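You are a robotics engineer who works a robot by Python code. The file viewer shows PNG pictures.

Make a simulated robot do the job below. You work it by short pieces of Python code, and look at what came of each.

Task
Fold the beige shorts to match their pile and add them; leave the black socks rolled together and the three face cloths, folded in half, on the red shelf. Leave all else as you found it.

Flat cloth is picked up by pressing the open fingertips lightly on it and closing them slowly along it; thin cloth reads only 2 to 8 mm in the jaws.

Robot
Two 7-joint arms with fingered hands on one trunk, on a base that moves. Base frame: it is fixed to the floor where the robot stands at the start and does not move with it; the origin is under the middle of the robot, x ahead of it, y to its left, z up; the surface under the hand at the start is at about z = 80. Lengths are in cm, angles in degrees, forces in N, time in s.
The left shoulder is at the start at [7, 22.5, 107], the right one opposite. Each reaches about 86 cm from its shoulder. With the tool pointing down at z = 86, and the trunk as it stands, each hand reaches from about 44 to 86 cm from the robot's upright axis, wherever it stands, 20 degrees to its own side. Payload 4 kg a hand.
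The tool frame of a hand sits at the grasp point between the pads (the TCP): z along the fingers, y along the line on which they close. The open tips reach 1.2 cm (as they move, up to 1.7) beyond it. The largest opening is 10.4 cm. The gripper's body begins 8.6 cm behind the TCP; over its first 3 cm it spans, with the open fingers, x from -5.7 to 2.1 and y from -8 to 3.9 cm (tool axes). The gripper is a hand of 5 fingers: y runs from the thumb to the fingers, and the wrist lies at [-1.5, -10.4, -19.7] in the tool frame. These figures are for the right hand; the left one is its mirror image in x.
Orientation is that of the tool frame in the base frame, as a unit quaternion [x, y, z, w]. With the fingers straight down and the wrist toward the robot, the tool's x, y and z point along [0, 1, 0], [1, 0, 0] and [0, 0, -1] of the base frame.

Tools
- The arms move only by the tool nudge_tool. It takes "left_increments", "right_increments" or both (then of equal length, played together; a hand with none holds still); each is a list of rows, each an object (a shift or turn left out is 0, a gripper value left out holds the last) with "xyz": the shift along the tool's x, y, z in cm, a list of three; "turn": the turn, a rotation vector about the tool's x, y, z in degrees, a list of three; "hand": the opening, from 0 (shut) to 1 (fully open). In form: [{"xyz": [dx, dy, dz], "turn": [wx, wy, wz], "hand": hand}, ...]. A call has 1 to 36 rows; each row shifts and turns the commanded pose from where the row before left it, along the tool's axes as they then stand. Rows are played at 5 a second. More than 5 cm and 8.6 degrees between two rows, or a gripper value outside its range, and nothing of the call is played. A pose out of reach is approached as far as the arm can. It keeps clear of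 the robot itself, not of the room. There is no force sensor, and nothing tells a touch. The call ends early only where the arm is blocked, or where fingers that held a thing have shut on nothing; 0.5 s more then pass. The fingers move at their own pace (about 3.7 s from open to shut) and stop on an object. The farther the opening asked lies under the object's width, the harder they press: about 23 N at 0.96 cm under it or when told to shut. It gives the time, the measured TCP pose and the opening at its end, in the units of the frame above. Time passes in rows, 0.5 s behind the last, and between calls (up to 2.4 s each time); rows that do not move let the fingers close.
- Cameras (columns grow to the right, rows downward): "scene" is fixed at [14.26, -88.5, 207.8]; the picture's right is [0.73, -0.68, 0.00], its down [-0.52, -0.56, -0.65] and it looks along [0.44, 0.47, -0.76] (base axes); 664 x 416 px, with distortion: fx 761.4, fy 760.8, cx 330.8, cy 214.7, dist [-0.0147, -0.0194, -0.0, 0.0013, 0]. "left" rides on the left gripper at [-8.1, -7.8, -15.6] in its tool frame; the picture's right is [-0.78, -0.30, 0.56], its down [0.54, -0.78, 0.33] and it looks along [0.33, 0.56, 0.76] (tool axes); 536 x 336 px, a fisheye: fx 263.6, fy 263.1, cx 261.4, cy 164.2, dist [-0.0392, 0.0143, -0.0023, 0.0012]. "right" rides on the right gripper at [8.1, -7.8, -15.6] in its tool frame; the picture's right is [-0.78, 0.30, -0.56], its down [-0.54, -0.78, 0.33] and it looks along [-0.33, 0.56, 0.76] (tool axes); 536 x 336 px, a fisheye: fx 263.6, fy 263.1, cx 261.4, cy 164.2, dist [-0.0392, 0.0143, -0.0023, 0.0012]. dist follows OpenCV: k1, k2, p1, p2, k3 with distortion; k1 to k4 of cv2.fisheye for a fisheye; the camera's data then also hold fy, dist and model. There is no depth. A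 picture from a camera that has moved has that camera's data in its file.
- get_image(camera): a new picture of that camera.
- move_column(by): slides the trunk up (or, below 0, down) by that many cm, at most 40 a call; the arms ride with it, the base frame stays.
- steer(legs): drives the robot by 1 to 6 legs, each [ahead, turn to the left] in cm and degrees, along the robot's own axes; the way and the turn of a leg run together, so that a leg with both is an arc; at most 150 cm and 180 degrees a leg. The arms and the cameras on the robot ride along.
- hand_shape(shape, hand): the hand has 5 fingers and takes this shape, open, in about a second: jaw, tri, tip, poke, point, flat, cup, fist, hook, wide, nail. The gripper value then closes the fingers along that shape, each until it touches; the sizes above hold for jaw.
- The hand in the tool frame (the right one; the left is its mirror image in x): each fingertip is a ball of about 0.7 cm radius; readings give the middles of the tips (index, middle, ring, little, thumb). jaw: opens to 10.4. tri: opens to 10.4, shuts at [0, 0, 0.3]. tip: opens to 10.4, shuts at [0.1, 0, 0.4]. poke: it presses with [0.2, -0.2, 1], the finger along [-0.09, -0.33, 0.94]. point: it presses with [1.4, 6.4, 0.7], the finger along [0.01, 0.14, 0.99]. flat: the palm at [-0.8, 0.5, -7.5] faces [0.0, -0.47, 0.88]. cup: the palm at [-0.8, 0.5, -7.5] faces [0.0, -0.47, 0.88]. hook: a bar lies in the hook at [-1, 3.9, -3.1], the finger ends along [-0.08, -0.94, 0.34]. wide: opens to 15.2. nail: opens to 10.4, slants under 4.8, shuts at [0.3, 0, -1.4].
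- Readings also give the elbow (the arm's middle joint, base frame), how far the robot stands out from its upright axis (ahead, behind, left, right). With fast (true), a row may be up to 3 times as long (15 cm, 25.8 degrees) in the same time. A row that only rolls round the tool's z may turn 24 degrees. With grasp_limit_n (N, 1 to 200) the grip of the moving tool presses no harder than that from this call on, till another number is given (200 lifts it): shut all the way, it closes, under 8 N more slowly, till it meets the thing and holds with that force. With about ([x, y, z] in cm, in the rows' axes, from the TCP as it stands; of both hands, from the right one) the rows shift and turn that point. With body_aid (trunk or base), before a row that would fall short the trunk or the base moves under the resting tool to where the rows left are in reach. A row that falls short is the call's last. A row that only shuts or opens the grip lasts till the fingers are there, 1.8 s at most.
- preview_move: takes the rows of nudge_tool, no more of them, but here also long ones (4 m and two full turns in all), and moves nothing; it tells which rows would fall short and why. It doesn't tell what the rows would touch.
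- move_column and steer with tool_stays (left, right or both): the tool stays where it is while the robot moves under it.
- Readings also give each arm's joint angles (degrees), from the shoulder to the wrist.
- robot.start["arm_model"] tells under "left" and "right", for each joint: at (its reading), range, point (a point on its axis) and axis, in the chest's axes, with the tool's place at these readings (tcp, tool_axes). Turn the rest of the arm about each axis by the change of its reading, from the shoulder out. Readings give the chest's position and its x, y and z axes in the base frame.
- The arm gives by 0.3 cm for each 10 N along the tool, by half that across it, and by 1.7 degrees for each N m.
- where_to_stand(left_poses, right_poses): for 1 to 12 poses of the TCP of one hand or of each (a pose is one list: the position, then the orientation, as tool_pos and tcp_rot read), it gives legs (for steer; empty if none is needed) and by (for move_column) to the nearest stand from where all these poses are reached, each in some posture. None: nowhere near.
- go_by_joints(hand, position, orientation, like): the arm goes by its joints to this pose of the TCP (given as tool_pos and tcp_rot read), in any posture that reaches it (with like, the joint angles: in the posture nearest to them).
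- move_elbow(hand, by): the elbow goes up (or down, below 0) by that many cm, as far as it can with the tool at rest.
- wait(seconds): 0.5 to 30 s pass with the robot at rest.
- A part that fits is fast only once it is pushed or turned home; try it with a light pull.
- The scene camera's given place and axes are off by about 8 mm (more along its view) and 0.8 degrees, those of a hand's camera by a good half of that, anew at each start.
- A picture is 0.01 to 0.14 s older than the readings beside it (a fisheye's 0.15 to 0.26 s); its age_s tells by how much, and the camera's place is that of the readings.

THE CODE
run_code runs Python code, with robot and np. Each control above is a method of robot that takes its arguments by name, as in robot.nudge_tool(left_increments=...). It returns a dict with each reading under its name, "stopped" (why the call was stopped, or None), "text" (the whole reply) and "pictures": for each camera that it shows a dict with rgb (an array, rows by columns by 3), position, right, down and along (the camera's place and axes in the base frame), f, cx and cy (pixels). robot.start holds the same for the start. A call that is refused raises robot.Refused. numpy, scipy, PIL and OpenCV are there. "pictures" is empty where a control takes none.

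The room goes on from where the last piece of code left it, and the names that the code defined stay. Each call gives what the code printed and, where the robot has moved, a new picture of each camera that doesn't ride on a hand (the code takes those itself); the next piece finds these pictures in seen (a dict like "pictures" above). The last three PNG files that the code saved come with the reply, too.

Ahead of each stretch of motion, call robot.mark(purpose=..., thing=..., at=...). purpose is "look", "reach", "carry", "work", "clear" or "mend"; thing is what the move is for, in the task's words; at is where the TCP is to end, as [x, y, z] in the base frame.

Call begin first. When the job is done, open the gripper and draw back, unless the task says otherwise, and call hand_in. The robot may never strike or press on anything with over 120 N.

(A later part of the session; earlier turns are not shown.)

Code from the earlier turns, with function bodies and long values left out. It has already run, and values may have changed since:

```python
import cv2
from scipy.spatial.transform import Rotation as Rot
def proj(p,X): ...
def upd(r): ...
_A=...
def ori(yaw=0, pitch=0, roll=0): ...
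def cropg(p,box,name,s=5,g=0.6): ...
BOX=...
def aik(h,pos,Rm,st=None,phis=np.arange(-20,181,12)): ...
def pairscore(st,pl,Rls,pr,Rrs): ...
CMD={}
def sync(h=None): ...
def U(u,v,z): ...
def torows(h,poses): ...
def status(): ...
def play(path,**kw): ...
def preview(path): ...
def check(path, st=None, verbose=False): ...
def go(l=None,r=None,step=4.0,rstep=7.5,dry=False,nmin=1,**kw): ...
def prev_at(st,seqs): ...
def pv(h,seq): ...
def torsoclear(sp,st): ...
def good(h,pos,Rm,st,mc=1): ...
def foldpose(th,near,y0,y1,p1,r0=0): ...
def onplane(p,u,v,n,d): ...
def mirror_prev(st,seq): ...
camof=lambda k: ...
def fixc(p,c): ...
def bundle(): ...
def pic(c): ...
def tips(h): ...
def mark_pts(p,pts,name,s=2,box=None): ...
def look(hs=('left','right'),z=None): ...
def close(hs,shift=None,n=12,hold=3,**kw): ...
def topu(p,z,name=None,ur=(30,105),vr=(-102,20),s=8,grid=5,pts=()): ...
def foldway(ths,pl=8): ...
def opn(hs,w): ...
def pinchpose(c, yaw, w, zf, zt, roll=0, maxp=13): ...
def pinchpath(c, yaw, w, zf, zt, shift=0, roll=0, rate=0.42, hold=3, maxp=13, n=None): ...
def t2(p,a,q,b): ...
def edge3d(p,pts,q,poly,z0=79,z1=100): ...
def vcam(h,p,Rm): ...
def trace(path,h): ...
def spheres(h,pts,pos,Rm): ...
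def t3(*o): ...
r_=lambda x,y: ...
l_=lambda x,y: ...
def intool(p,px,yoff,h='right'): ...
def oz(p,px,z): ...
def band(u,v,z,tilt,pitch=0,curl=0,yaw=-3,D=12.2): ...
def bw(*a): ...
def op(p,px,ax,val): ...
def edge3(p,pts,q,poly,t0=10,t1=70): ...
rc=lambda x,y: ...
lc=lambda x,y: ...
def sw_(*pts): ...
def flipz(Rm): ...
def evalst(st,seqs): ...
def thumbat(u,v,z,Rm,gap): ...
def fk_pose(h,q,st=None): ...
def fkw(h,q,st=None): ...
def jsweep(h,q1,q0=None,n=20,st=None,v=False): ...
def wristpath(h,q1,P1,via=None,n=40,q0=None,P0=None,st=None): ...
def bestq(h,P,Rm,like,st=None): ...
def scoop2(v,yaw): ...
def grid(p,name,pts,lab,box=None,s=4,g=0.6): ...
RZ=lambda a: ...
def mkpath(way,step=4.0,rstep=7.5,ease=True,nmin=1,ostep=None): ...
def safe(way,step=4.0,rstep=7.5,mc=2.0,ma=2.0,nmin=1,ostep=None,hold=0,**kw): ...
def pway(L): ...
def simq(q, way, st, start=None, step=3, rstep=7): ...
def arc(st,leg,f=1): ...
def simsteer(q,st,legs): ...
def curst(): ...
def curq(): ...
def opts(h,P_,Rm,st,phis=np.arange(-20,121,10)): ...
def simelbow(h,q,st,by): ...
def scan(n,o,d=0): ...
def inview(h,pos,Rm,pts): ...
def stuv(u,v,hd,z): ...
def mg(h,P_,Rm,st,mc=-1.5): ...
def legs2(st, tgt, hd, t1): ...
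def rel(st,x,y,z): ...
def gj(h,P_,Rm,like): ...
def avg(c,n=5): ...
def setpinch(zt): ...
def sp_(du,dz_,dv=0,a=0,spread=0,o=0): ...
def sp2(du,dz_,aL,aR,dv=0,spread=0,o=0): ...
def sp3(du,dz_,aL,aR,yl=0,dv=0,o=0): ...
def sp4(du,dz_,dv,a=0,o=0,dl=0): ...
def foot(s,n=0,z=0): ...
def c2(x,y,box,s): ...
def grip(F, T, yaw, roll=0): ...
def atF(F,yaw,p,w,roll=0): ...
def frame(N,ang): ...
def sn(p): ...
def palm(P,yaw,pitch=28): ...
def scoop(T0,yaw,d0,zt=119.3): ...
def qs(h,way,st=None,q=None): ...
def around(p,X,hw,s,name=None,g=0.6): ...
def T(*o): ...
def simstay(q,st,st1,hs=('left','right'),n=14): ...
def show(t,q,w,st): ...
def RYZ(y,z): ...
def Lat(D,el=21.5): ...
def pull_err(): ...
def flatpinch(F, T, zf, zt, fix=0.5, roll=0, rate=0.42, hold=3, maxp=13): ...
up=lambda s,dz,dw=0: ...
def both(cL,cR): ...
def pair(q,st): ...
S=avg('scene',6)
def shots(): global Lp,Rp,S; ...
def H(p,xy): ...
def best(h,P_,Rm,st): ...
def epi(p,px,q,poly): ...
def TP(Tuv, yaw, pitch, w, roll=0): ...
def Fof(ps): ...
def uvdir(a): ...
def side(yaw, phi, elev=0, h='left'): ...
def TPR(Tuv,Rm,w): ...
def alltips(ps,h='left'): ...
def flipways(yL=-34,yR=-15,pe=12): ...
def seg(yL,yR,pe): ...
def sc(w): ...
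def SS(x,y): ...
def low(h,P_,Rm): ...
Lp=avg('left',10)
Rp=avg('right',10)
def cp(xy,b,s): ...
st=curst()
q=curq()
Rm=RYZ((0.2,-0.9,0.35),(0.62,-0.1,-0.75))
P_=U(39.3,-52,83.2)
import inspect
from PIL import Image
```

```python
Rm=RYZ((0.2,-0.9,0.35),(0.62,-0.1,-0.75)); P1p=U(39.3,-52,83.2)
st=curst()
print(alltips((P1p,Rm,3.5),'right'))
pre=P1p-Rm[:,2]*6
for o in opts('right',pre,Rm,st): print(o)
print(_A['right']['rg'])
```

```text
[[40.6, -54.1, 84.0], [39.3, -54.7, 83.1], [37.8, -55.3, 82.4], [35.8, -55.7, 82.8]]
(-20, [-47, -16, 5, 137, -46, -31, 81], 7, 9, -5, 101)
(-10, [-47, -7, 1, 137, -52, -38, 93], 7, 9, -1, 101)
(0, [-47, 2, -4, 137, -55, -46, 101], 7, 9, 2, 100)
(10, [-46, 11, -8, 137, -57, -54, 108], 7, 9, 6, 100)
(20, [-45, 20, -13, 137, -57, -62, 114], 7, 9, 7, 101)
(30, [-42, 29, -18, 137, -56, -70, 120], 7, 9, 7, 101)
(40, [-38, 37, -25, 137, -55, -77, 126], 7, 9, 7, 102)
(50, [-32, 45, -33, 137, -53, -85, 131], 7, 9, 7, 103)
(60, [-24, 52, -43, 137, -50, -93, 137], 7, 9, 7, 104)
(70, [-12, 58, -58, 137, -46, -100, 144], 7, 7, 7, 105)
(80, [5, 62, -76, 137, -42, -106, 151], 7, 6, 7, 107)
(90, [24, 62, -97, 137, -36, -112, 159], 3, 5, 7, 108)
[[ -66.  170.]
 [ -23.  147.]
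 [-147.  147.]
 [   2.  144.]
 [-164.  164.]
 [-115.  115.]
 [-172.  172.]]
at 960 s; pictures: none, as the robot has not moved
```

```python
q0=curq()
for back in (6,9):
    pre=P1p-Rm[:,2]*back
    for ph in (20,30,40,50):
        for q,sp,m in aik('right',pre,Rm,st,[ph]):
            print(back,ph,q.round().tolist(),jsweep('right',q))
            # follow this trace by rows
            way=[]
            for f in np.linspace(0,1,7)[1:]:
                p_,R_,_=fkw('right',q0['right']+(q-q0['right'])*f,st); way.append((p_,R_,3.5))
            way.append((P1p,Rm,3.5))
            qq,w=simq(q0,{'right':way},st); show('   rows',qq,w,st)
```

```text
6 20 [-45.0, 20.0, -13.0, 137.0, -57.0, -62.0, 114.0] ({'table': 7.9, 'pile': 5.0, 'arm': 9.3, 'torso': 6.7}, [[41.0, -60.0, 93.0], [40.0, -59.0, 90.0], [39.0, -58.0, 87.0], [38.0, -57.0, 86.0], [37.0, -56.0, 85.0], [36.0, -54.0, 86.0], [36.0, -52.0, 87.0]])
   rows {'l': ([84, 16, -100, 120, 25, -63, 79], [51, 7, 121]), 'r': ([-37, -22, 11, 126, -43, -24, 74], [-3, -26, 99])} {'left': (14.1, 'torso', 0), 'left_lim': (24, 0), 'right': (-4.9, 'torso', 10), 'right_lim': (1, 9), 'arms': (9.3, 10)}
6 30 [-42.0, 29.0, -18.0, 137.0, -56.0, -70.0, 120.0] ({'table': 7.7, 'pile': 5.1, 'arm': 9.3, 'torso': 6.7}, [[41.0, -60.0, 93.0], [40.0, -59.0, 90.0], [39.0, -58.0, 87.0], [38.0, -57.0, 86.0], [37.0, -56.0, 85.0], [36.0, -54.0, 86.0], [36.0, -52.0, 87.0]])
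   rows {'l': ([84, 16, -100, 120, 25, -63, 79], [51, 7, 121]), 'r': ([-37, -22, 11, 126, -43, -24, 74], [-3, -26, 99])} {'left': (14.1, 'torso', 0), 'left_lim': (24, 0), 'right': (-4.8, 'torso', 10), 'right_lim': (1, 9), 'arms': (9.2, 10)}
6 40 [-38.0, 37.0, -25.0, 137.0, -55.0, -77.0, 126.0] ({'table': 7.6, 'pile': 5.5, 'arm': 9.3, 'torso': 6.7}, [[41.0, -60.0, 93.0], [40.0, -58.0, 90.0], [39.0, -57.0, 87.0], [38.0, -56.0, 85.0], [37.0, -55.0, 85.0], [36.0, -54.0, 85.0], [36.0, -52.0, 87.0]])
   rows {'l': ([84, 16, -100, 120, 25, -63, 79], [51, 7, 121]), 'r': ([-37, -22, 11, 126, -43, -24, 74], [-3, -26, 99])} {'left': (14.1, 'torso', 0), 'left_lim': (24, 0), 'right': (-4.8, 'torso', 10), 'right_lim': (1, 9), 'arms': (9.2, 10)}
6 50 [-32.0, 45.0, -33.0, 137.0, -53.0, -85.0, 131.0] ({'table': 7.5, 'sideshelf': 10.6, 'pile': 6.1, 'arm': 9.3, 'torso': 6.7}, [[41.0, -60.0, 93.0], [40.0, -58.0, 89.0], [39.0, -57.0, 87.0], [38.0, -56.0, 85.0], [37.0, -55.0, 85.0], [37.0, -53.0, 85.0], [36.0, -52.0, 87.0]])
   rows {'l': ([84, 16, -100, 120, 25, -63, 79], [51, 7, 121]), 'r': ([-37, -22, 11, 126, -43, -24, 74], [-3, -26, 99])} {'left': (14.1, 'torso', 0), 'left_lim': (24, 0), 'right': (-4.8, 'torso', 10), 'right_lim': (1, 10), 'arms': (9.2, 10)}
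9 20 [-49.0, 21.0, -13.0, 143.0, -58.0, -63.0, 114.0] ({'table': 9.1, 'trolley': 10.9, 'pile': 5.7, 'arm': 8.2, 'torso': 4.4}, [[41.0, -60.0, 93.0], [40.0, -59.0, 90.0], [38.0, -57.0, 88.0], [37.0, -56.0, 87.0], [36.0, -55.0, 87.0], [35.0, -53.0, 87.0], [34.0, -52.0, 89.0]])
   rows {'l': ([84, 16, -100, 120, 25, -63, 79], [51, 7, 121]), 'r': ([-37, -22, 11, 126, -43, -24, 74], [-3, -26, 99])} {'left': (14.1, 'torso', 0), 'left_lim': (24, 0), 'right': (-6.2, 'torso', 10), 'right_lim': (1, 9), 'arms': (8.1, 10)}
9 30 [-47.0, 30.0, -18.0, 143.0, -58.0, -71.0, 120.0] ({'table': 9.0, 'pile': 5.8, 'arm': 8.2, 'torso': 4.4}, [[41.0, -60.0, 93.0], [40.0, -58.0, 90.0], [38.0, -57.0, 88.0], [37.0, -56.0, 86.0], [36.0, -55.0, 86.0], [35.0, -53.0, 87.0], [34.0, -52.0, 89.0]])
   rows {'l': ([84, 16, -100, 120, 25, -63, 79], [51, 7, 121]), 'r': ([-37, -22, 11, 126, -43, -24, 74], [-3, -26, 99])} {'left': (14.1, 'torso', 0), 'left_lim': (24, 0), 'right': (-6.2, 'torso', 10), 'right_lim': (1, 9), 'arms': (8.1, 10)}
9 40 [-43.0, 39.0, -24.0, 143.0, -57.0, -79.0, 125.0] ({'table': 8.8, 'sideshelf': 11.7, 'pile': 6.1, 'arm': 8.2, 'torso': 4.4}, [[41.0, -60.0, 93.0], [40.0, -58.0, 90.0], [38.0, -57.0, 87.0], [37.0, -56.0, 86.0], [36.0, -55.0, 86.0], [35.0, -53.0, 87.0], [34.0, -52.0, 89.0]])
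   rows {'l': ([84, 16, -100, 120, 25, -63, 79], [51, 7, 121]), 'r': ([-37, -22, 11, 126, -43, -24, 74], [-3, -26, 99])} {'left': (14.1, 'torso', 0), 'left_lim': (24, 0), 'right': (-6.2, 'torso', 10), 'right_lim': (1, 9), 'arms': (8.1, 10)}
9 50 [-37.0, 47.0, -32.0, 143.0, -55.0, -87.0, 131.0] ({'table': 8.7, 'sideshelf': 9.7, 'pile': 6.6, 'arm': 8.2, 'torso': 4.4}, [[41.0, -60.0, 93.0], [40.0, -58.0, 90.0], [38.0, -56.0, 87.0], [37.0, -55.0, 86.0], [36.0, -54.0, 86.0], [35.0, -53.0, 87.0], [34.0, -52.0, 89.0]])
   rows {'l': ([84, 16, -100, 120, 25, -63, 79], [51, 7, 121]), 'r': ([-37, -22, 11, 126, -43, -24, 74], [-3, -26, 99])} {'left': (14.1, 'torso', 0), 'left_lim': (24, 0), 'right': (-6.2, 'torso', 10), 'right_lim': (1, 10), 'arms': (8.0, 10)}
at 960 s; pictures: none, as the robot has not moved
```

```python
for pp in ((38,-52.5,93),(38,-52.5,95)):
    pre=U(*pp)
    for ph in (20,30,40):
        for q,sp,m in aik('right',pre,Rm,st,[ph]):
            print(pp,ph,q.round().tolist(),jsweep('right',q))
            zt=[]
            for f in np.linspace(0,1,9):
                p_,R_,_=fkw('right',q0['right']+(q-q0['right'])*f,st); t=np.array(alltips((p_,R_,3.5),'right')); zt.append(t[t[:,2].argmin()].tolist())
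            print('   low tips',zt)
            qq,w=simq({'left':q0['left'],'right':q},{'right':[(P1p-Rm[:,2]*4.5,Rm,3.5),(P1p,Rm,3.5)]},st); show('   rows',qq,w,st)
            qq,w=simq(qq,{'right':[(U(45,-48,100),ori(-35,25,-10),0),(U(52,-42,120),ori(0,35),0)]},st); show('   lift',qq,w,st)
```

```text
at 960 s; pictures: none, as the robot has not moved
```

```python
print(BOX)
way={'right':[(U(38.5,-55,90),Rot.from_matrix(CMD['right'][1]).as_matrix()@Rot.from_rotvec(0.6*(Rot.from_matrix(CMD['right'][1].T@Rm).as_rotvec())).as_matrix(),3.5),(P1p-Rm[:,2]*5,Rm,3.5)]}
p=mkpath(way); print(preview(p)); print(check(p))
for pp in ((38,-52.5,90),(40,-52.5,91),(42,-52.5,92)):
    pre=U(*pp)
    for ph in (30,):
        for q,sp,m in aik('right',pre,Rm,st,[ph]):
            print(pp,ph,q.round().tolist(),jsweep('right',q))
            zt=[]
            for f in np.linspace(0,1,9):
                p_,R_,_=fkw('right',q0['right']+(q-q0['right'])*f,st); t=np.array(alltips((p_,R_,3.5),'right')); zt.append(t[t[:,2].argmin()].tolist())
            print('   low tips',zt)
```

```text
{'table': ([33.9, -101, 77.6], [104, 17, 80]), 'red': ([70.5, -101, 114.8], [104, -18.5, 117]), 'upper': ([70.5, -101, 158], [104, -18.5, 161]), 'back': ([104, -200, 0], [200, 200, 300]), 'side': ([-200, -200, 0], [200, -100.5, 300]), 'sideshelf': ([-90, -101, 125.5], [21.5, -64, 200]), 'trolley': ([-90, -101, 0], [-29, -50, 100]), 'leg': ([36, 10.5, 0], [41, 15.5, 78]), 'socks': ([87, -76, 117], [98, -63, 122.5]), 'pile': ([35.5, -99, 80], [62, -67.5, 89.7]), 'cloths': ([71, -81, 117], [100, -33, 120])}
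every row is in reach
right fingertips at the last pose, as now bent (base frame): [[34.5, -55.5, 87.9], [33.2, -56.1, 87.0], [31.6, -56.6, 86.3], [29.8, -57.2, 86.5], [33.0, -51.0, 86.1]]
(10, {'left': (18.4, 'red', 0), 'right': (8.1, 'pile', 2), 'arms': (9.6, 8)}, {'left': [51.0, 4.0, 121.0], 'right': [-8.0, -25.0, 102.0]})
(38, -52.5, 90) 30 [-37.0, 28.0, -15.0, 139.0, -50.0, -71.0, 112.0] ({'table': 9.7, 'pile': 5.8, 'arm': 7.7, 'torso': 6.8}, [[41.0, -60.0, 93.0], [40.0, -59.0, 90.0], [40.0, -58.0, 88.0], [39.0, -57.0, 87.0], [39.0, -56.0, 87.0], [38.0, -54.0, 88.0], [38.0, -53.0, 89.0]])
   low tips [[43.9, -59.2, 93.4], [42.6, -60.4, 91.0], [41.6, -60.0, 89.2], [40.7, -59.5, 87.9], [39.9, -58.9, 87.2], [39.3, -58.2, 87.1], [37.4, -58.2, 87.3], [36.9, -57.1, 88.1], [36.5, -55.8, 89.3]]
(40, -52.5, 91) 30 [-32.0, 28.0, -16.0, 139.0, -46.0, -74.0, 109.0] ({'table': 10.4, 'pile': 6.2, 'arm': 6.8, 'torso': 7.2}, [[41.0, -60.0, 93.0], [41.0, -58.0, 91.0], [40.0, -57.0, 89.0], [40.0, -56.0, 88.0], [40.0, -55.0, 88.0], [40.0, -54.0, 89.0], [40.0, -53.0, 90.0]])
   low tips [[43.9, -59.2, 93.4], [42.8, -60.3, 91.2], [42.1, -59.8, 89.6], [41.5, -59.2, 88.5], [41.1, -58.6, 87.9], [39.4, -59.0, 87.8], [39.0, -58.1, 88.2], [38.7, -57.0, 89.0], [38.5, -55.8, 90.3]]
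(42, -52.5, 92) 30 [-27.0, 28.0, -17.0, 139.0, -44.0, -77.0, 106.0] ({'table': 11.2, 'pile': 6.6, 'arm': 6.2, 'torso': 7.5}, [[41.0, -60.0, 93.0], [41.0, -58.0, 91.0], [41.0, -57.0, 89.0], [41.0, -56.0, 89.0], [41.0, -55.0, 89.0], [42.0, -54.0, 90.0], [42.0, -53.0, 91.0]])
   low tips [[43.9, -59.2, 93.4], [43.1, -60.2, 91.4], [42.7, -59.7, 89.9], [42.4, -59.1, 89.0], [42.2, -58.4, 88.5], [42.1, -57.7, 88.6], [40.6, -57.9, 89.0], [40.6, -56.9, 89.9], [40.5, -55.8, 91.3]]
at 960 s; pictures: scene
```

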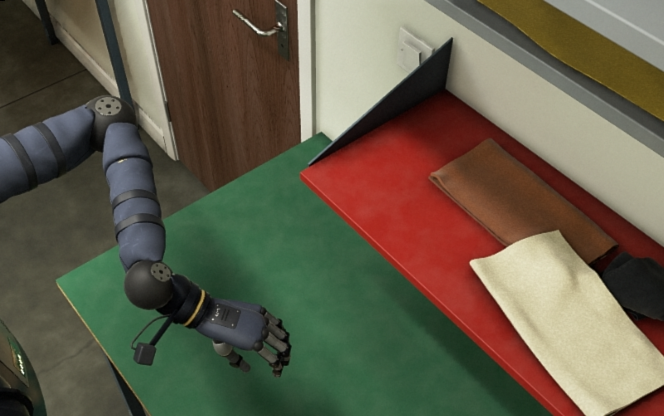

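```python
robot.mark(purpose='reach',thing='pink face cloth',at=[float(x) for x in P1p])
gj('right',U(38,-52.5,90),Rm,[-37,28,-15,139,-50,-71,112])
shots()
Image.fromarray(Lp['rgb']).resize((1072,672),Image.LANCZOS).save('l.png')
Image.fromarray(Rp['rgb']).resize((1072,672),Image.LANCZOS).save('r.png')
```

```text
None
left [ 46.99 -38.52 101.07] err [-0.03  0.04  0.07] 0.2 w 3.98 elbow [51.1, 3.8, 120.8] q [84.0, 16.0, -100.0, 120.0, 25.0, -63.0, 79.0]
right [ 35.15 -54.47  90.06] err [0. 0. 0.] 0.0 w 3.47 elbow [-10.4, -50.2, 99.6] q [-38.0, 24.0, -13.0, 140.0, -50.0, -68.0, 110.0]
base [6.86, -17.32, -11.8] chest [6.9, -17.55, 124.56] t 962.6
at 963 s; pictures: scene, l.png, r.png
```

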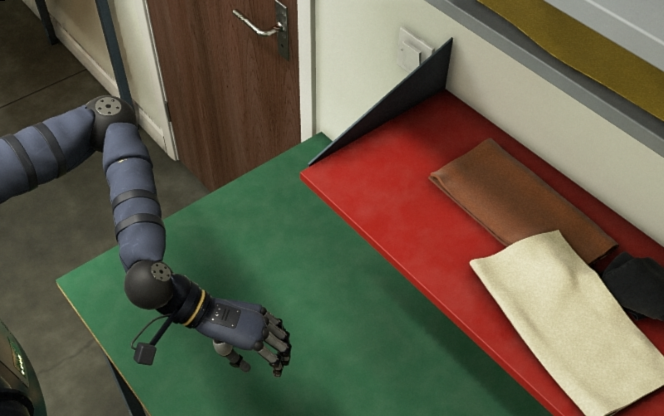

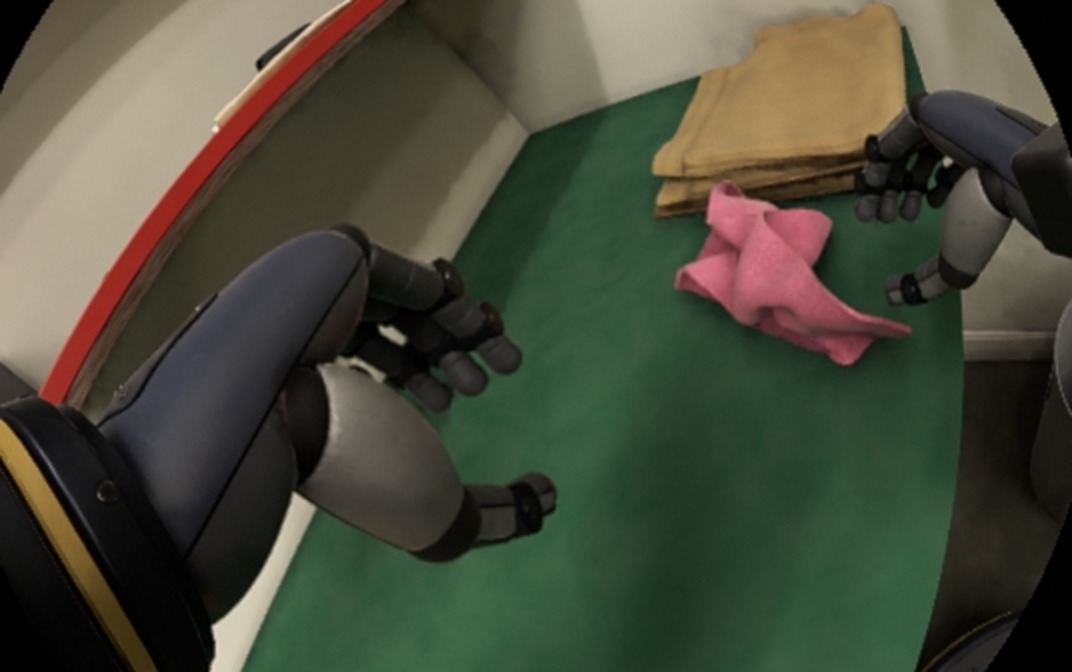

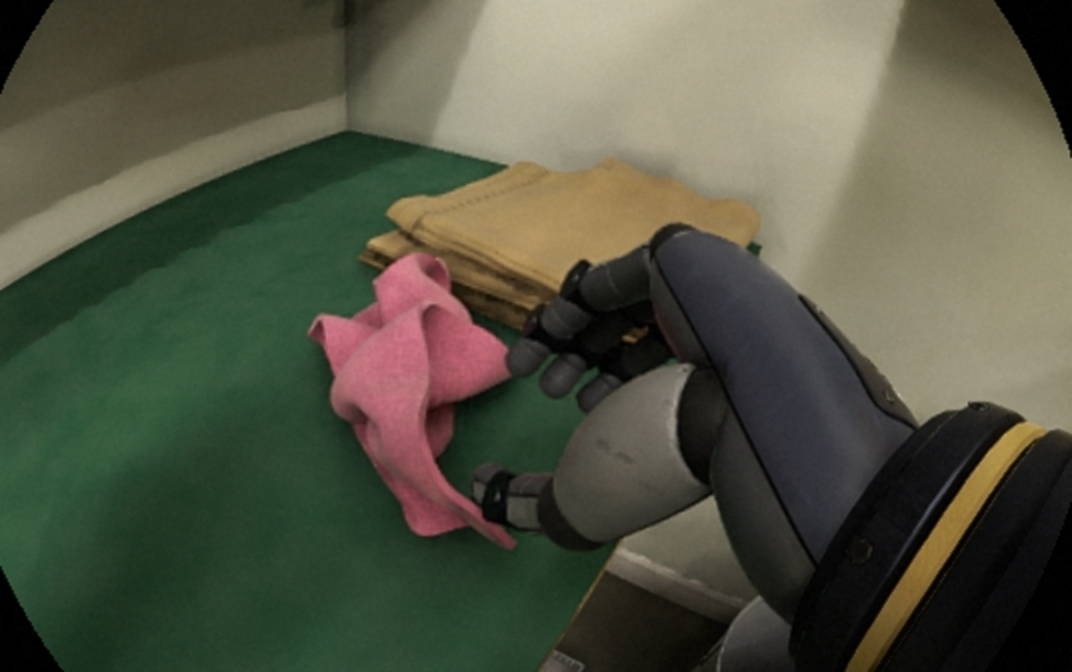

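```python
print(t2(Lp,(911,330),Rp,(515,546)))
print(t2(Lp,(845,364),Rp,(418,534)))
cropg(Lp,(390,130,480,195),'l.png',10,0.8); cropg(Rp,(180,205,280,290),'r.png',9,0.8)
```

```text
(array([ 37.7, -53. ,  80.8]), 0.09)
(array([ 43.1, -51.7,  78.4]), 0.1)
at 963 s; pictures: l.png, r.png
```

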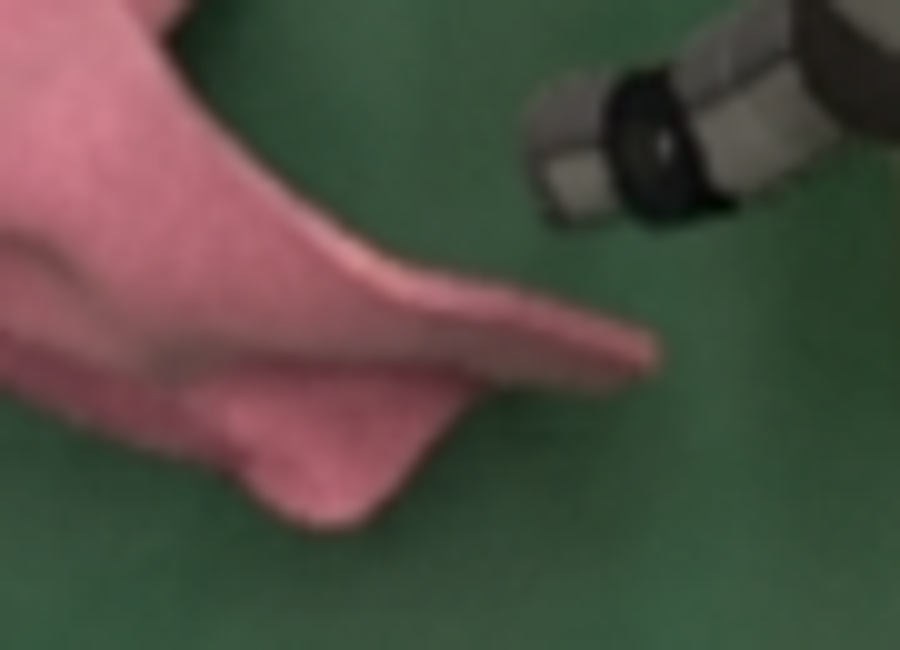

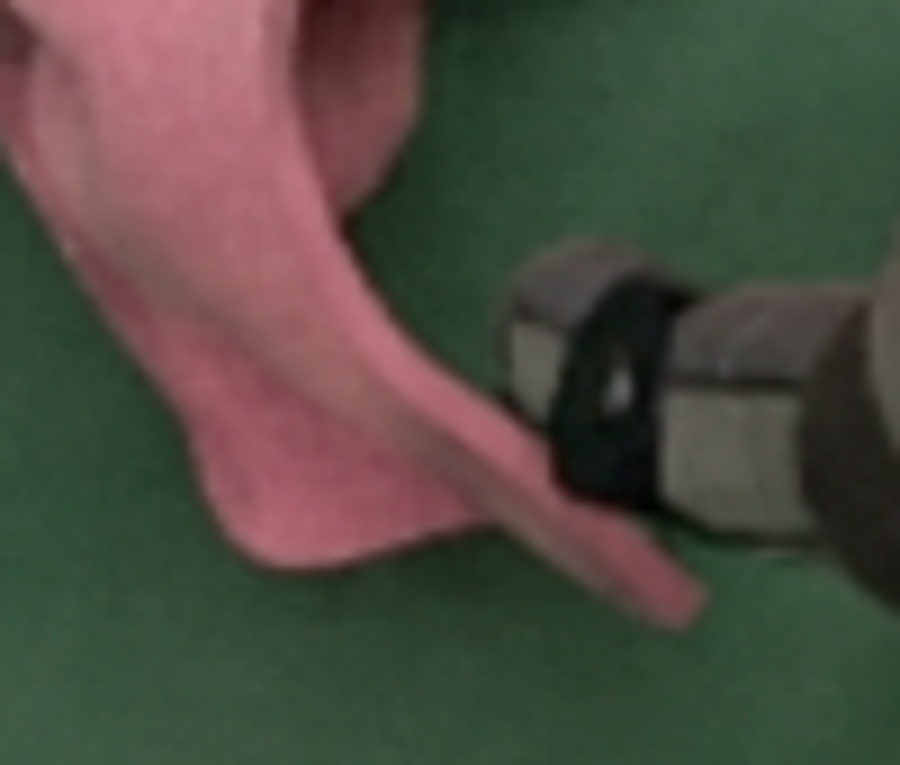

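```python
bl=(390,130,480,195); br=(180,205,280,290)
print(T((Lp,(655,355),bl,10),(Rp,(695,610),br,9)))
def overlay(p,box,s,pts,name,g=0.8):
    a=(255*(p['rgb']/255.)**g).astype(np.uint8); im=Image.fromarray(a).crop(box); im=np.array(im.resize((im.width*s,im.height*s),Image.BICUBIC))
    for X,c in pts:
        x=proj(p,U(*X)); cv2.circle(im,(int((x[0]+.5-box[0])*s),int((x[1]+.5-box[1])*s)),6,c,2)
    Image.fromarray(im).save(name)
pts=[(x,(0,255,255)) for x in [(37.5,-51.8,82.4),(38.5,-51.5,83.7),(39.6,-51.4,84.6),(40.9,-51.2,85.2),(42.1,-51.5,86.2),(39.9,-53.1,80.3)]]+[(x,(255,255,0)) for x in alltips((P1p,Rm,3.5),'right')]+[(x,(255,255,255)) for x in alltips((CMD['right'][0],Rm,3.5),'right')]
overlay(Lp,(390,90,490,195),8,pts,'l.png'); overlay(Rp,(180,160,310,290),7,pts,'r.png')
print(alltips((P1p,Rm,3.5),'right'),alltips((P1p,Rm,0),'right'))
```

```text
(array([ 37.7, -53. ,  80.7]), [0.06, 0.06])
[[40.6, -54.1, 84.0], [39.3, -54.7, 83.1], [37.8, -55.3, 82.4], [35.8, -55.7, 82.8]] [[40.2, -52.5, 83.5], [38.9, -53.1, 82.5], [37.4, -53.7, 81.9], [35.4, -54.1, 82.2]]
at 963 s; pictures: l.png, r.png
```

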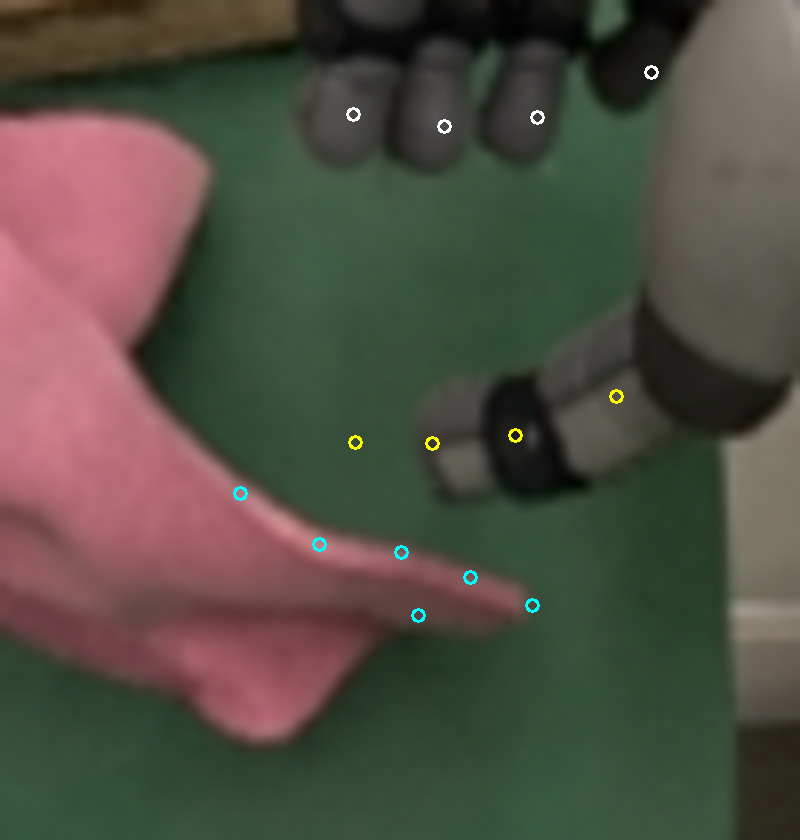

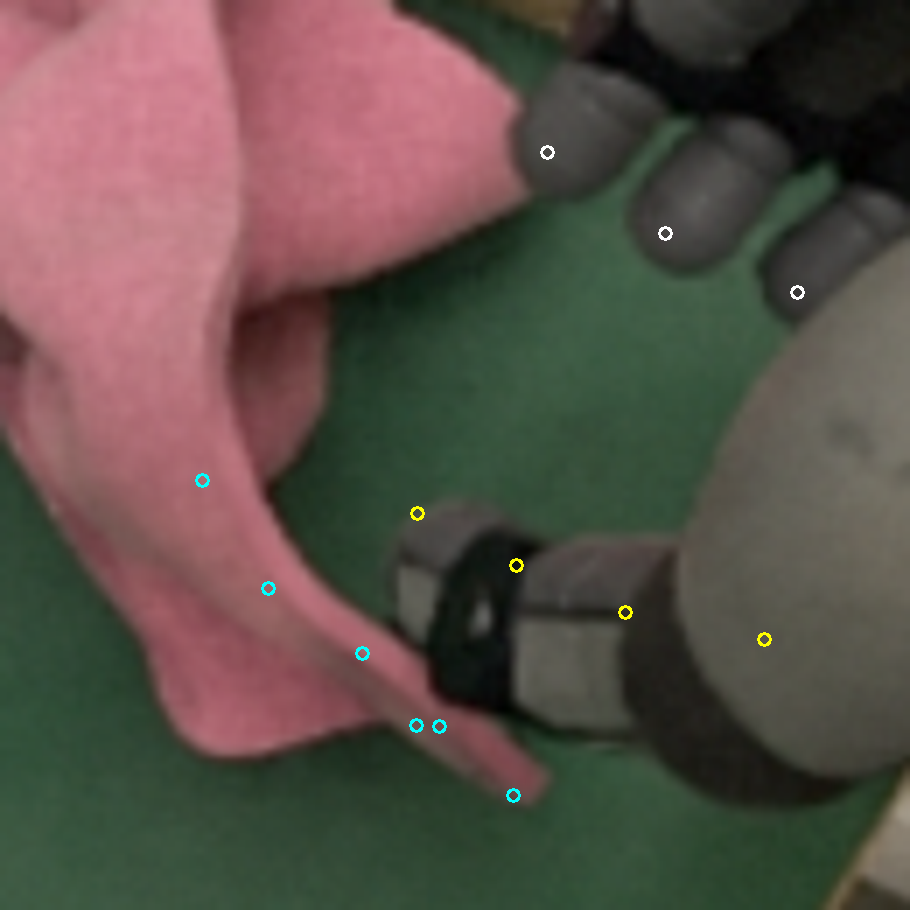

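```python
P1p=U(39.7,-52.1,83.0)
safe({'right':[(U(38.6,-52.0,85.5),Rm,3.5),(P1p,Rm,3.5)]},step=2.5,mc=1.0)
shots()
cropg(Lp,(380,90,500,195),'l.png',8,0.8); cropg(Rp,(170,130,330,290),'r.png',6,0.8)
```

```text
(5, {'left': (18.4, 'red', 0), 'right': (4.2, 'table', 4), 'arms': (7.9, 0)}, {'left': [51.0, 4.0, 121.0], 'right': [-9.0, -49.0, 98.0]})
left [ 47.   -38.5  101.07] err [-0.02  0.06  0.07] 0.2 w 3.98 elbow [51.1, 3.8, 120.8] q [84.0, 16.0, -100.0, 120.0, 25.0, -63.0, 79.0]
right [ 36.93 -54.13  82.97] err [ 0.06  0.01 -0.03] 0.2 w 3.47 elbow [-8.7, -48.7, 97.9] q [-34.0, 21.0, -16.0, 125.0, -56.0, -61.0, 118.0]
base [6.86, -17.32, -11.8] chest [6.91, -17.52, 124.6] t 964.0
at 964 s; pictures: scene, l.png, r.png
```

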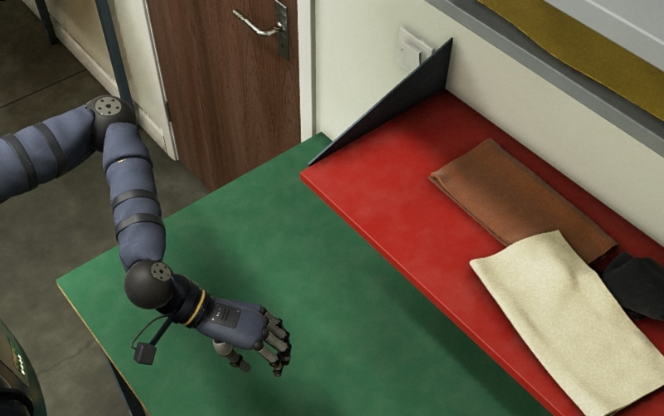

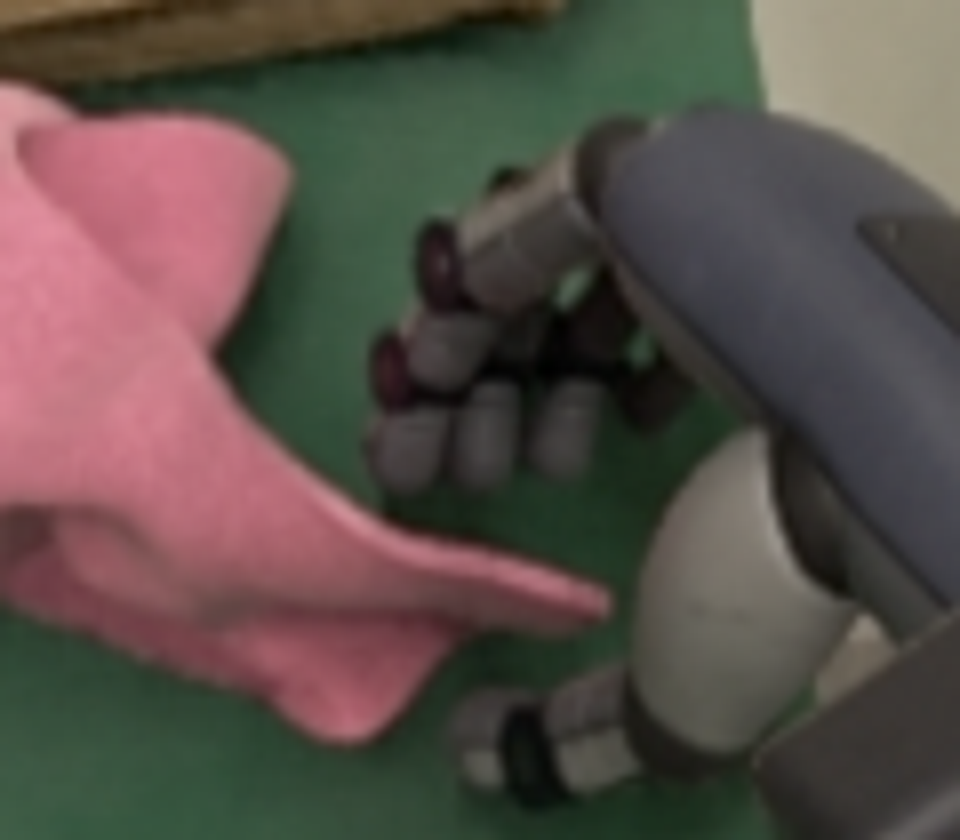

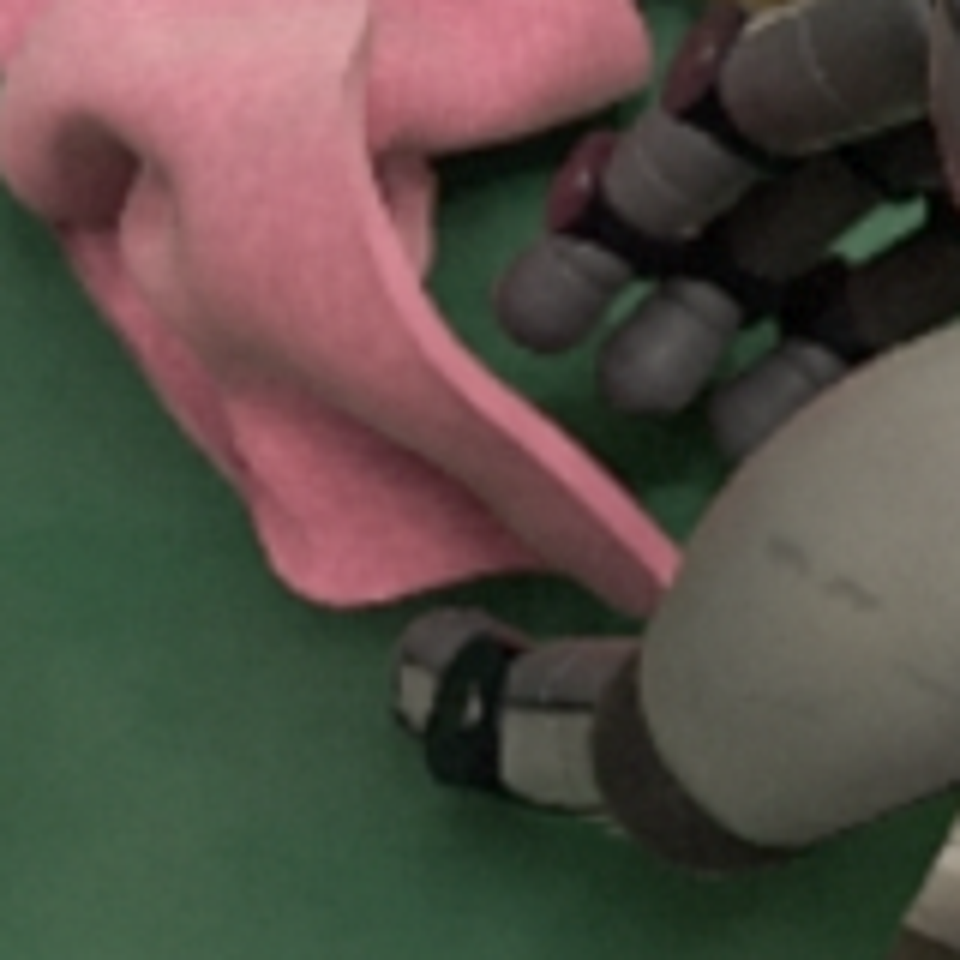

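```python
q0=curq()
for tgt,R1 in (((52,-42,124),ori(0,40)),((52,-42,124),ori(0,40,30)),((52,-42,124),ori(-20,50,20))):
    mid=Rm@Rot.from_rotvec(0.35*Rot.from_matrix(Rm.T@R1).as_rotvec()).as_matrix()
    way={'right':[(U(44,-52,95),mid,0),(U(*tgt),R1,0)],'left':[(U(49,-28,101),ori(-55,30),4),(U(48,-20,101),ori(-55,45),4)]}
    qq,w=simq(q0,way,st); show('lift',qq,w,st)
```

```text
lift {'l': ([60, 57, -103, 140, -40, -46, 96], [39, 28, 114]), 'r': ([86, 69, -61, 143, 43, -70, 66], [20, -72, 125])} {'left': (7.5, 'torso', 16), 'left_lim': (4, 10), 'right': (-5.3, 'sideshelf', 16), 'right_lim': (1, 5), 'arms': (11.5, 0), 'right_un': (4.9, 10)}
lift {'l': ([60, 57, -103, 140, -40, -46, 96], [39, 28, 114]), 'r': ([-41, 94, 52, 137, 51, -20, 72], [10, -73, 127])} {'left': (7.5, 'torso', 16), 'left_lim': (4, 10), 'right': (-6.2, 'sideshelf', 15), 'right_lim': (1, 6), 'arms': (11.8, 0), 'right_un': (1.2, 9)}
lift {'l': ([60, 57, -103, 140, -40, -46, 96], [39, 28, 114]), 'r': ([85, 72, -70, 143, 25, -61, 88], [18, -73, 124])} {'left': (7.5, 'torso', 16), 'left_lim': (4, 10), 'right': (-5.1, 'sideshelf', 16), 'right_lim': (1, 6), 'arms': (11.5, 0), 'right_un': (5.5, 12)}
at 964 s; pictures: none, as the robot has not moved
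```

```python
def mix(A,B,f): return A@Rot.from_rotvec(f*Rot.from_matrix(A.T@B).as_rotvec()).as_matrix()
def shake(yaw,elev=0,roll=0):
    # left hand, index side up; fingers point along heading yaw (uv), raised by elev; roll>0: toward palm-down
    return side(yaw,-90+roll,elev)
print(shake(-45).round(2))
sv=dict(CMD)
for tgt,R1,m2 in (((60,-40,131),ori(0,30),(59,-42,112)),((61,-36,131),ori(10,30),(60,-38,112)),((61,-33,131),ori(10,30,10),(60,-36,112)),((61,-33,131),ori(0,30,20),(60,-36,112))):
    Rl=shake(-45,-15,15)
    way={'right':[(U(49,-48,96),mix(Rm,ori(0,12),0.45),0),(U(*m2),mix(ori(0,12),R1,0.2),0),(U(*tgt),R1,0)],'left':[(U(49,-25,103),mix(CMD['left'][1],Rl,0.35),4),(U(47,-20,104),mix(CMD['left'][1],Rl,0.7),4),(U(46,-20,104),Rl,4)]}
    qq,w=simq(q0,way,st); show('lift',qq,w,st)
```

```text
[[ 0.    0.74  0.67]
 [ 0.    0.67 -0.74]
 [-1.    0.    0.  ]]
lift {'l': ([31, 29, -95, 138, -60, -103, 145], [35, 16, 99]), 'r': ([71, 27, -24, 121, 38, -104, 34], [37, -59, 117])} {'left': (0.9, 'torso', 18), 'left_lim': (1, 7), 'right': (5.4, 'table', 0), 'right_lim': (4, 5), 'arms': (10.6, 2), 'left_un': (1.2, 10)}
lift {'l': ([32, 29, -96, 138, -60, -103, 145], [36, 16, 99]), 'r': ([70, 23, -23, 118, 41, -99, 28], [39, -57, 116])} {'left': (0.9, 'torso', 20), 'left_lim': (1, 7), 'right': (5.4, 'table', 0), 'right_lim': (4, 5), 'arms': (10.8, 1), 'left_un': (1.2, 11)}
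lift {'l': ([32, 29, -96, 138, -60, -103, 145], [36, 16, 99]), 'r': ([68, 19, -20, 116, 45, -96, 31], [39, -55, 114])} {'left': (0.9, 'torso', 20), 'left_lim': (1, 7), 'right': (5.5, 'table', 0), 'right_lim': (4, 5), 'arms': (10.8, 1), 'left_un': (1.2, 11)}
lift {'l': ([32, 29, -96, 138, -60, -103, 145], [36, 16, 99]), 'r': ([65, 18, -18, 118, 41, -97, 39], [39, -54, 113])} {'left': (0.9, 'torso', 20), 'left_lim': (1, 7), 'right': (5.5, 'table', 0), 'right_lim': (4, 5), 'arms': (10.8, 1), 'left_un': (1.2, 11)}
at 964 s; pictures: none, as the robot has not moved
```

```python
for Rl,pl in ((shake(-70,-10,15),(54,-18,104)),(shake(-75,-10,30),(55,-20,104)),(shake(-60,-10,15),(56,-20,102))):
  for tgt,R1,m2 in (((61,-42,131),ori(-20,30),(60,-43,112)),((60,-42,131),ori(-35,30),(59,-43,112))):
    R0=R1@Rot.from_euler('x',15,degrees=True).as_matrix()
    way={'right':[(U(49,-48,96),mix(Rm,R0,0.45),0),(U(*m2),R0,0),(U(*tgt),R1,0)],'left':[(U(52,-25,103),mix(CMD['left'][1],Rl,0.35),4),(U(pl[0],pl[1]-1,104),mix(CMD['left'][1],Rl,0.7),4),(U(*pl),Rl,4)]}
    qq,w=simq(q0,way,st); show('lift',qq,w,st)
    qq,w=simq(qq,{'left':[(U(57,-36,104),Rl,4)]},st); show('   pinch',qq,w,st)
```

```text
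lift {'l': ([21, 52, -63, 132, -51, -44, 163], [30, 28, 105]), 'r': ([78, 27, -36, 118, 24, -114, 47], [38, -58, 120])} {'left': (12.7, 'torso', 19), 'left_lim': (9, 19), 'right': (5.4, 'table', 0), 'right_lim': (1, 14), 'arms': (10.9, 1)}
   pinch {'l': ([33, 18, -71, 110, -43, -51, 147], [37, 10, 98]), 'r': ([78, 27, -36, 118, 24, -114, 47], [38, -58, 120])} {'left': (12.0, 'table', 7), 'left_lim': (12, 0), 'right': (7.8, 'sideshelf', 0), 'right_lim': (1, 0), 'arms': (21.1, 7)}
lift {'l': ([21, 52, -63, 132, -51, -44, 163], [30, 28, 105]), 'r': ([62, -17, -11, 116, -43, -114, 2], [41, -35, 112])} {'left': (12.7, 'torso', 19), 'left_lim': (9, 19), 'right': (5.4, 'table', 0), 'right_lim': (1, 11), 'arms': (10.3, 2)}
   pinch {'l': ([33, 18, -71, 110, -43, -51, 147], [37, 10, 98]), 'r': ([62, -17, -11, 116, -43, -114, 2], [41, -35, 112])} {'left': (12.0, 'table', 7), 'left_lim': (12, 0), 'right': (12.8, 'torso', 0), 'right_lim': (1, 0), 'arms': (0.6, 7)}
lift {'l': ([6, 41, -42, 123, -66, -18, 158], [26, 24, 99]), 'r': ([78, 27, -36, 118, 24, -114, 47], [38, -58, 120])} {'left': (13.0, 'red', 11), 'left_lim': (12, 4), 'right': (5.4, 'table', 0), 'right_lim': (1, 14), 'arms': (11.1, 1)}
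   pinch {'l': ([24, 18, -59, 107, -55, -29, 140], [33, 11, 96]), 'r': ([78, 27, -36, 118, 24, -114, 47], [38, -58, 120])} {'left': (9.8, 'table', 6), 'left_lim': (17, 0), 'right': (7.8, 'sideshelf', 0), 'right_lim': (1, 0), 'arms': (23.1, 6)}
lift {'l': ([6, 41, -42, 123, -66, -18, 158], [26, 24, 99]), 'r': ([62, -17, -11, 116, -43, -114, 2], [41, -35, 112])} {'left': (13.0, 'red', 11), 'left_lim': (12, 4), 'right': (5.4, 'table', 0), 'right_lim': (1, 11), 'arms': (10.6, 1)}
   pinch {'l': ([24, 18, -59, 107, -55, -29, 140], [33, 11, 96]), 'r': ([62, -17, -11, 116, -43, -114, 2], [41, -35, 112])} {'left': (9.8, 'table', 6), 'left_lim': (17, 0), 'right': (12.8, 'torso', 0), 'right_lim': (1, 0), 'arms': (2.1, 6)}
lift {'l': ([27, 43, -73, 126, -53, -60, 161], [33, 23, 102]), 'r': ([78, 27, -36, 118, 24, -114, 47], [38, -58, 120])} {'left': (12.1, 'torso', 19), 'left_lim': (9, 5), 'right': (5.4, 'table', 0), 'right_lim': (1, 14), 'arms': (10.8, 1)}
   pinch {'l': ([34, 14, -75, 109, -48, -66, 148], [38, 7, 98]), 'r': ([78, 27, -36, 118, 24, -114, 47], [38, -58, 120])} {'left': (10.8, 'torso', 6), 'left_lim': (13, 0), 'right': (7.8, 'sideshelf', 0), 'right_lim': (1, 0), 'arms': (18.0, 6)}
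lift {'l': ([27, 43, -73, 126, -53, -60, 161], [33, 23, 102]), 'r': ([62, -17, -11, 116, -43, -114, 2], [41, -35, 112])} {'left': (12.1, 'torso', 19), 'left_lim': (9, 5), 'right': (5.4, 'table', 0), 'right_lim': (1, 11), 'arms': (10.2, 2)}
   pinch {'l': ([34, 14, -75, 109, -48, -66, 148], [38, 7, 98]), 'r': ([62, -17, -11, 116, -43, -114, 2], [41, -35, 112])} {'left': (10.8, 'torso', 6), 'left_lim': (13, 0), 'right': (12.8, 'torso', 0), 'right_lim': (1, 0), 'arms': (-2.1, 6)}
at 964 s; pictures: none, as the robot has not moved
```

```python
status()
q0=curq(); st=curst()
Rl=shake(-70,-10,15); pl=(54,-18,104)
for tgt,R1,R0,m2 in (((61,-40,131),ori(-5,40,8),ori(-5,18,5),(60,-42,112)),((61,-40,131),ori(-12,42,8),ori(-10,20,5),(61,-42,112))):
    way={'right':[(U(49,-48,96),mix(Rm,R0,0.45),0),(U(*m2),R0,0),(U(*tgt),R1,0)],'left':[(U(52,-25,103),mix(CMD['left'][1],Rl,0.35),4),(U(pl[0],pl[1]-1,104),mix(CMD['left'][1],Rl,0.7),4),(U(*pl),Rl,4)]}
    qq,w=simq(q0,way,st); show('lift',qq,w,st)
    qq,w=simq(qq,{'left':[(U(57,-36,104),Rl,4)]},st); show('   pinch',qq,w,st)
```

```text
left [ 47.   -38.5  101.07] err [-0.02  0.06  0.07] 0.2 w 3.98 elbow [51.1, 3.8, 120.8] q [84.0, 16.0, -100.0, 120.0, 25.0, -63.0, 79.0]
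right [ 36.93 -54.13  82.97] err [ 0.06  0.01 -0.03] 0.2 w 3.47 elbow [-8.7, -48.7, 97.9] q [-34.0, 21.0, -16.0, 125.0, -56.0, -61.0, 118.0]
base [6.86, -17.32, -11.8] chest [6.91, -17.52, 124.6] t 964.0
lift {'l': ([21, 52, -64, 132, -50, -44, 162], [30, 28, 105]), 'r': ([63, 30, -22, 126, 32, -92, 39], [35, -60, 113])} {'left': (12.7, 'torso', 19), 'left_lim': (10, 6), 'right': (5.4, 'table', 0), 'right_lim': (4, 5), 'arms': (11.4, 0)}
   pinch {'l': ([33, 18, -71, 111, -43, -51, 147], [37, 10, 98]), 'r': ([63, 30, -22, 126, 32, -92, 39], [35, -60, 113])} {'left': (12.0, 'table', 7), 'left_lim': (12, 0), 'right': (8.0, 'sideshelf', 0), 'right_lim': (18, 0), 'arms': (21.8, 7)}
lift {'l': ([21, 52, -64, 132, -50, -44, 162], [30, 28, 105]), 'r': ([63, 25, -24, 128, 20, -98, 40], [37, -58, 112])} {'left': (12.6, 'torso', 20), 'left_lim': (10, 6), 'right': (5.3, 'table', 0), 'right_lim': (4, 6), 'arms': (11.4, 0)}
   pinch {'l': ([33, 18, -71, 111, -43, -51, 147], [37, 10, 98]), 'r': ([63, 25, -24, 128, 20, -98, 40], [37, -58, 112])} {'left': (12.0, 'table', 7), 'left_lim': (12, 0), 'right': (9.5, 'sideshelf', 0), 'right_lim': (16, 0), 'arms': (19.4, 7)}
at 964 s; pictures: none, as the robot has not moved
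```

```python
robot.mark(purpose='reach',thing='pink face cloth',at=[float(x) for x in P1p])
r=upd(robot.nudge_tool(right_increments=[{'hand':0.0},{'hand':0.0}])); CMD['right'][2]=0.0; print(r['stopped']); status()
shots()
cropg(Lp,(380,90,500,195),'l.png',8,0.8); cropg(Rp,(170,130,330,290),'r.png',6,0.8)
```

```text
None
left [ 47.   -38.5  101.07] err [-0.02  0.06  0.07] 0.2 w 3.98 elbow [51.1, 3.8, 120.8] q [84.0, 16.0, -100.0, 120.0, 25.0, -63.0, 79.0]
right [ 36.92 -54.15  82.98] err [ 0.05 -0.01 -0.02] 0.2 w 0.0 elbow [-8.7, -48.7, 97.9] q [-34.0, 21.0, -16.0, 125.0, -56.0, -61.0, 118.0]
base [6.86, -17.32, -11.8] chest [6.91, -17.53, 124.6] t 966.1
at 966 s; pictures: scene, l.png, r.png
```

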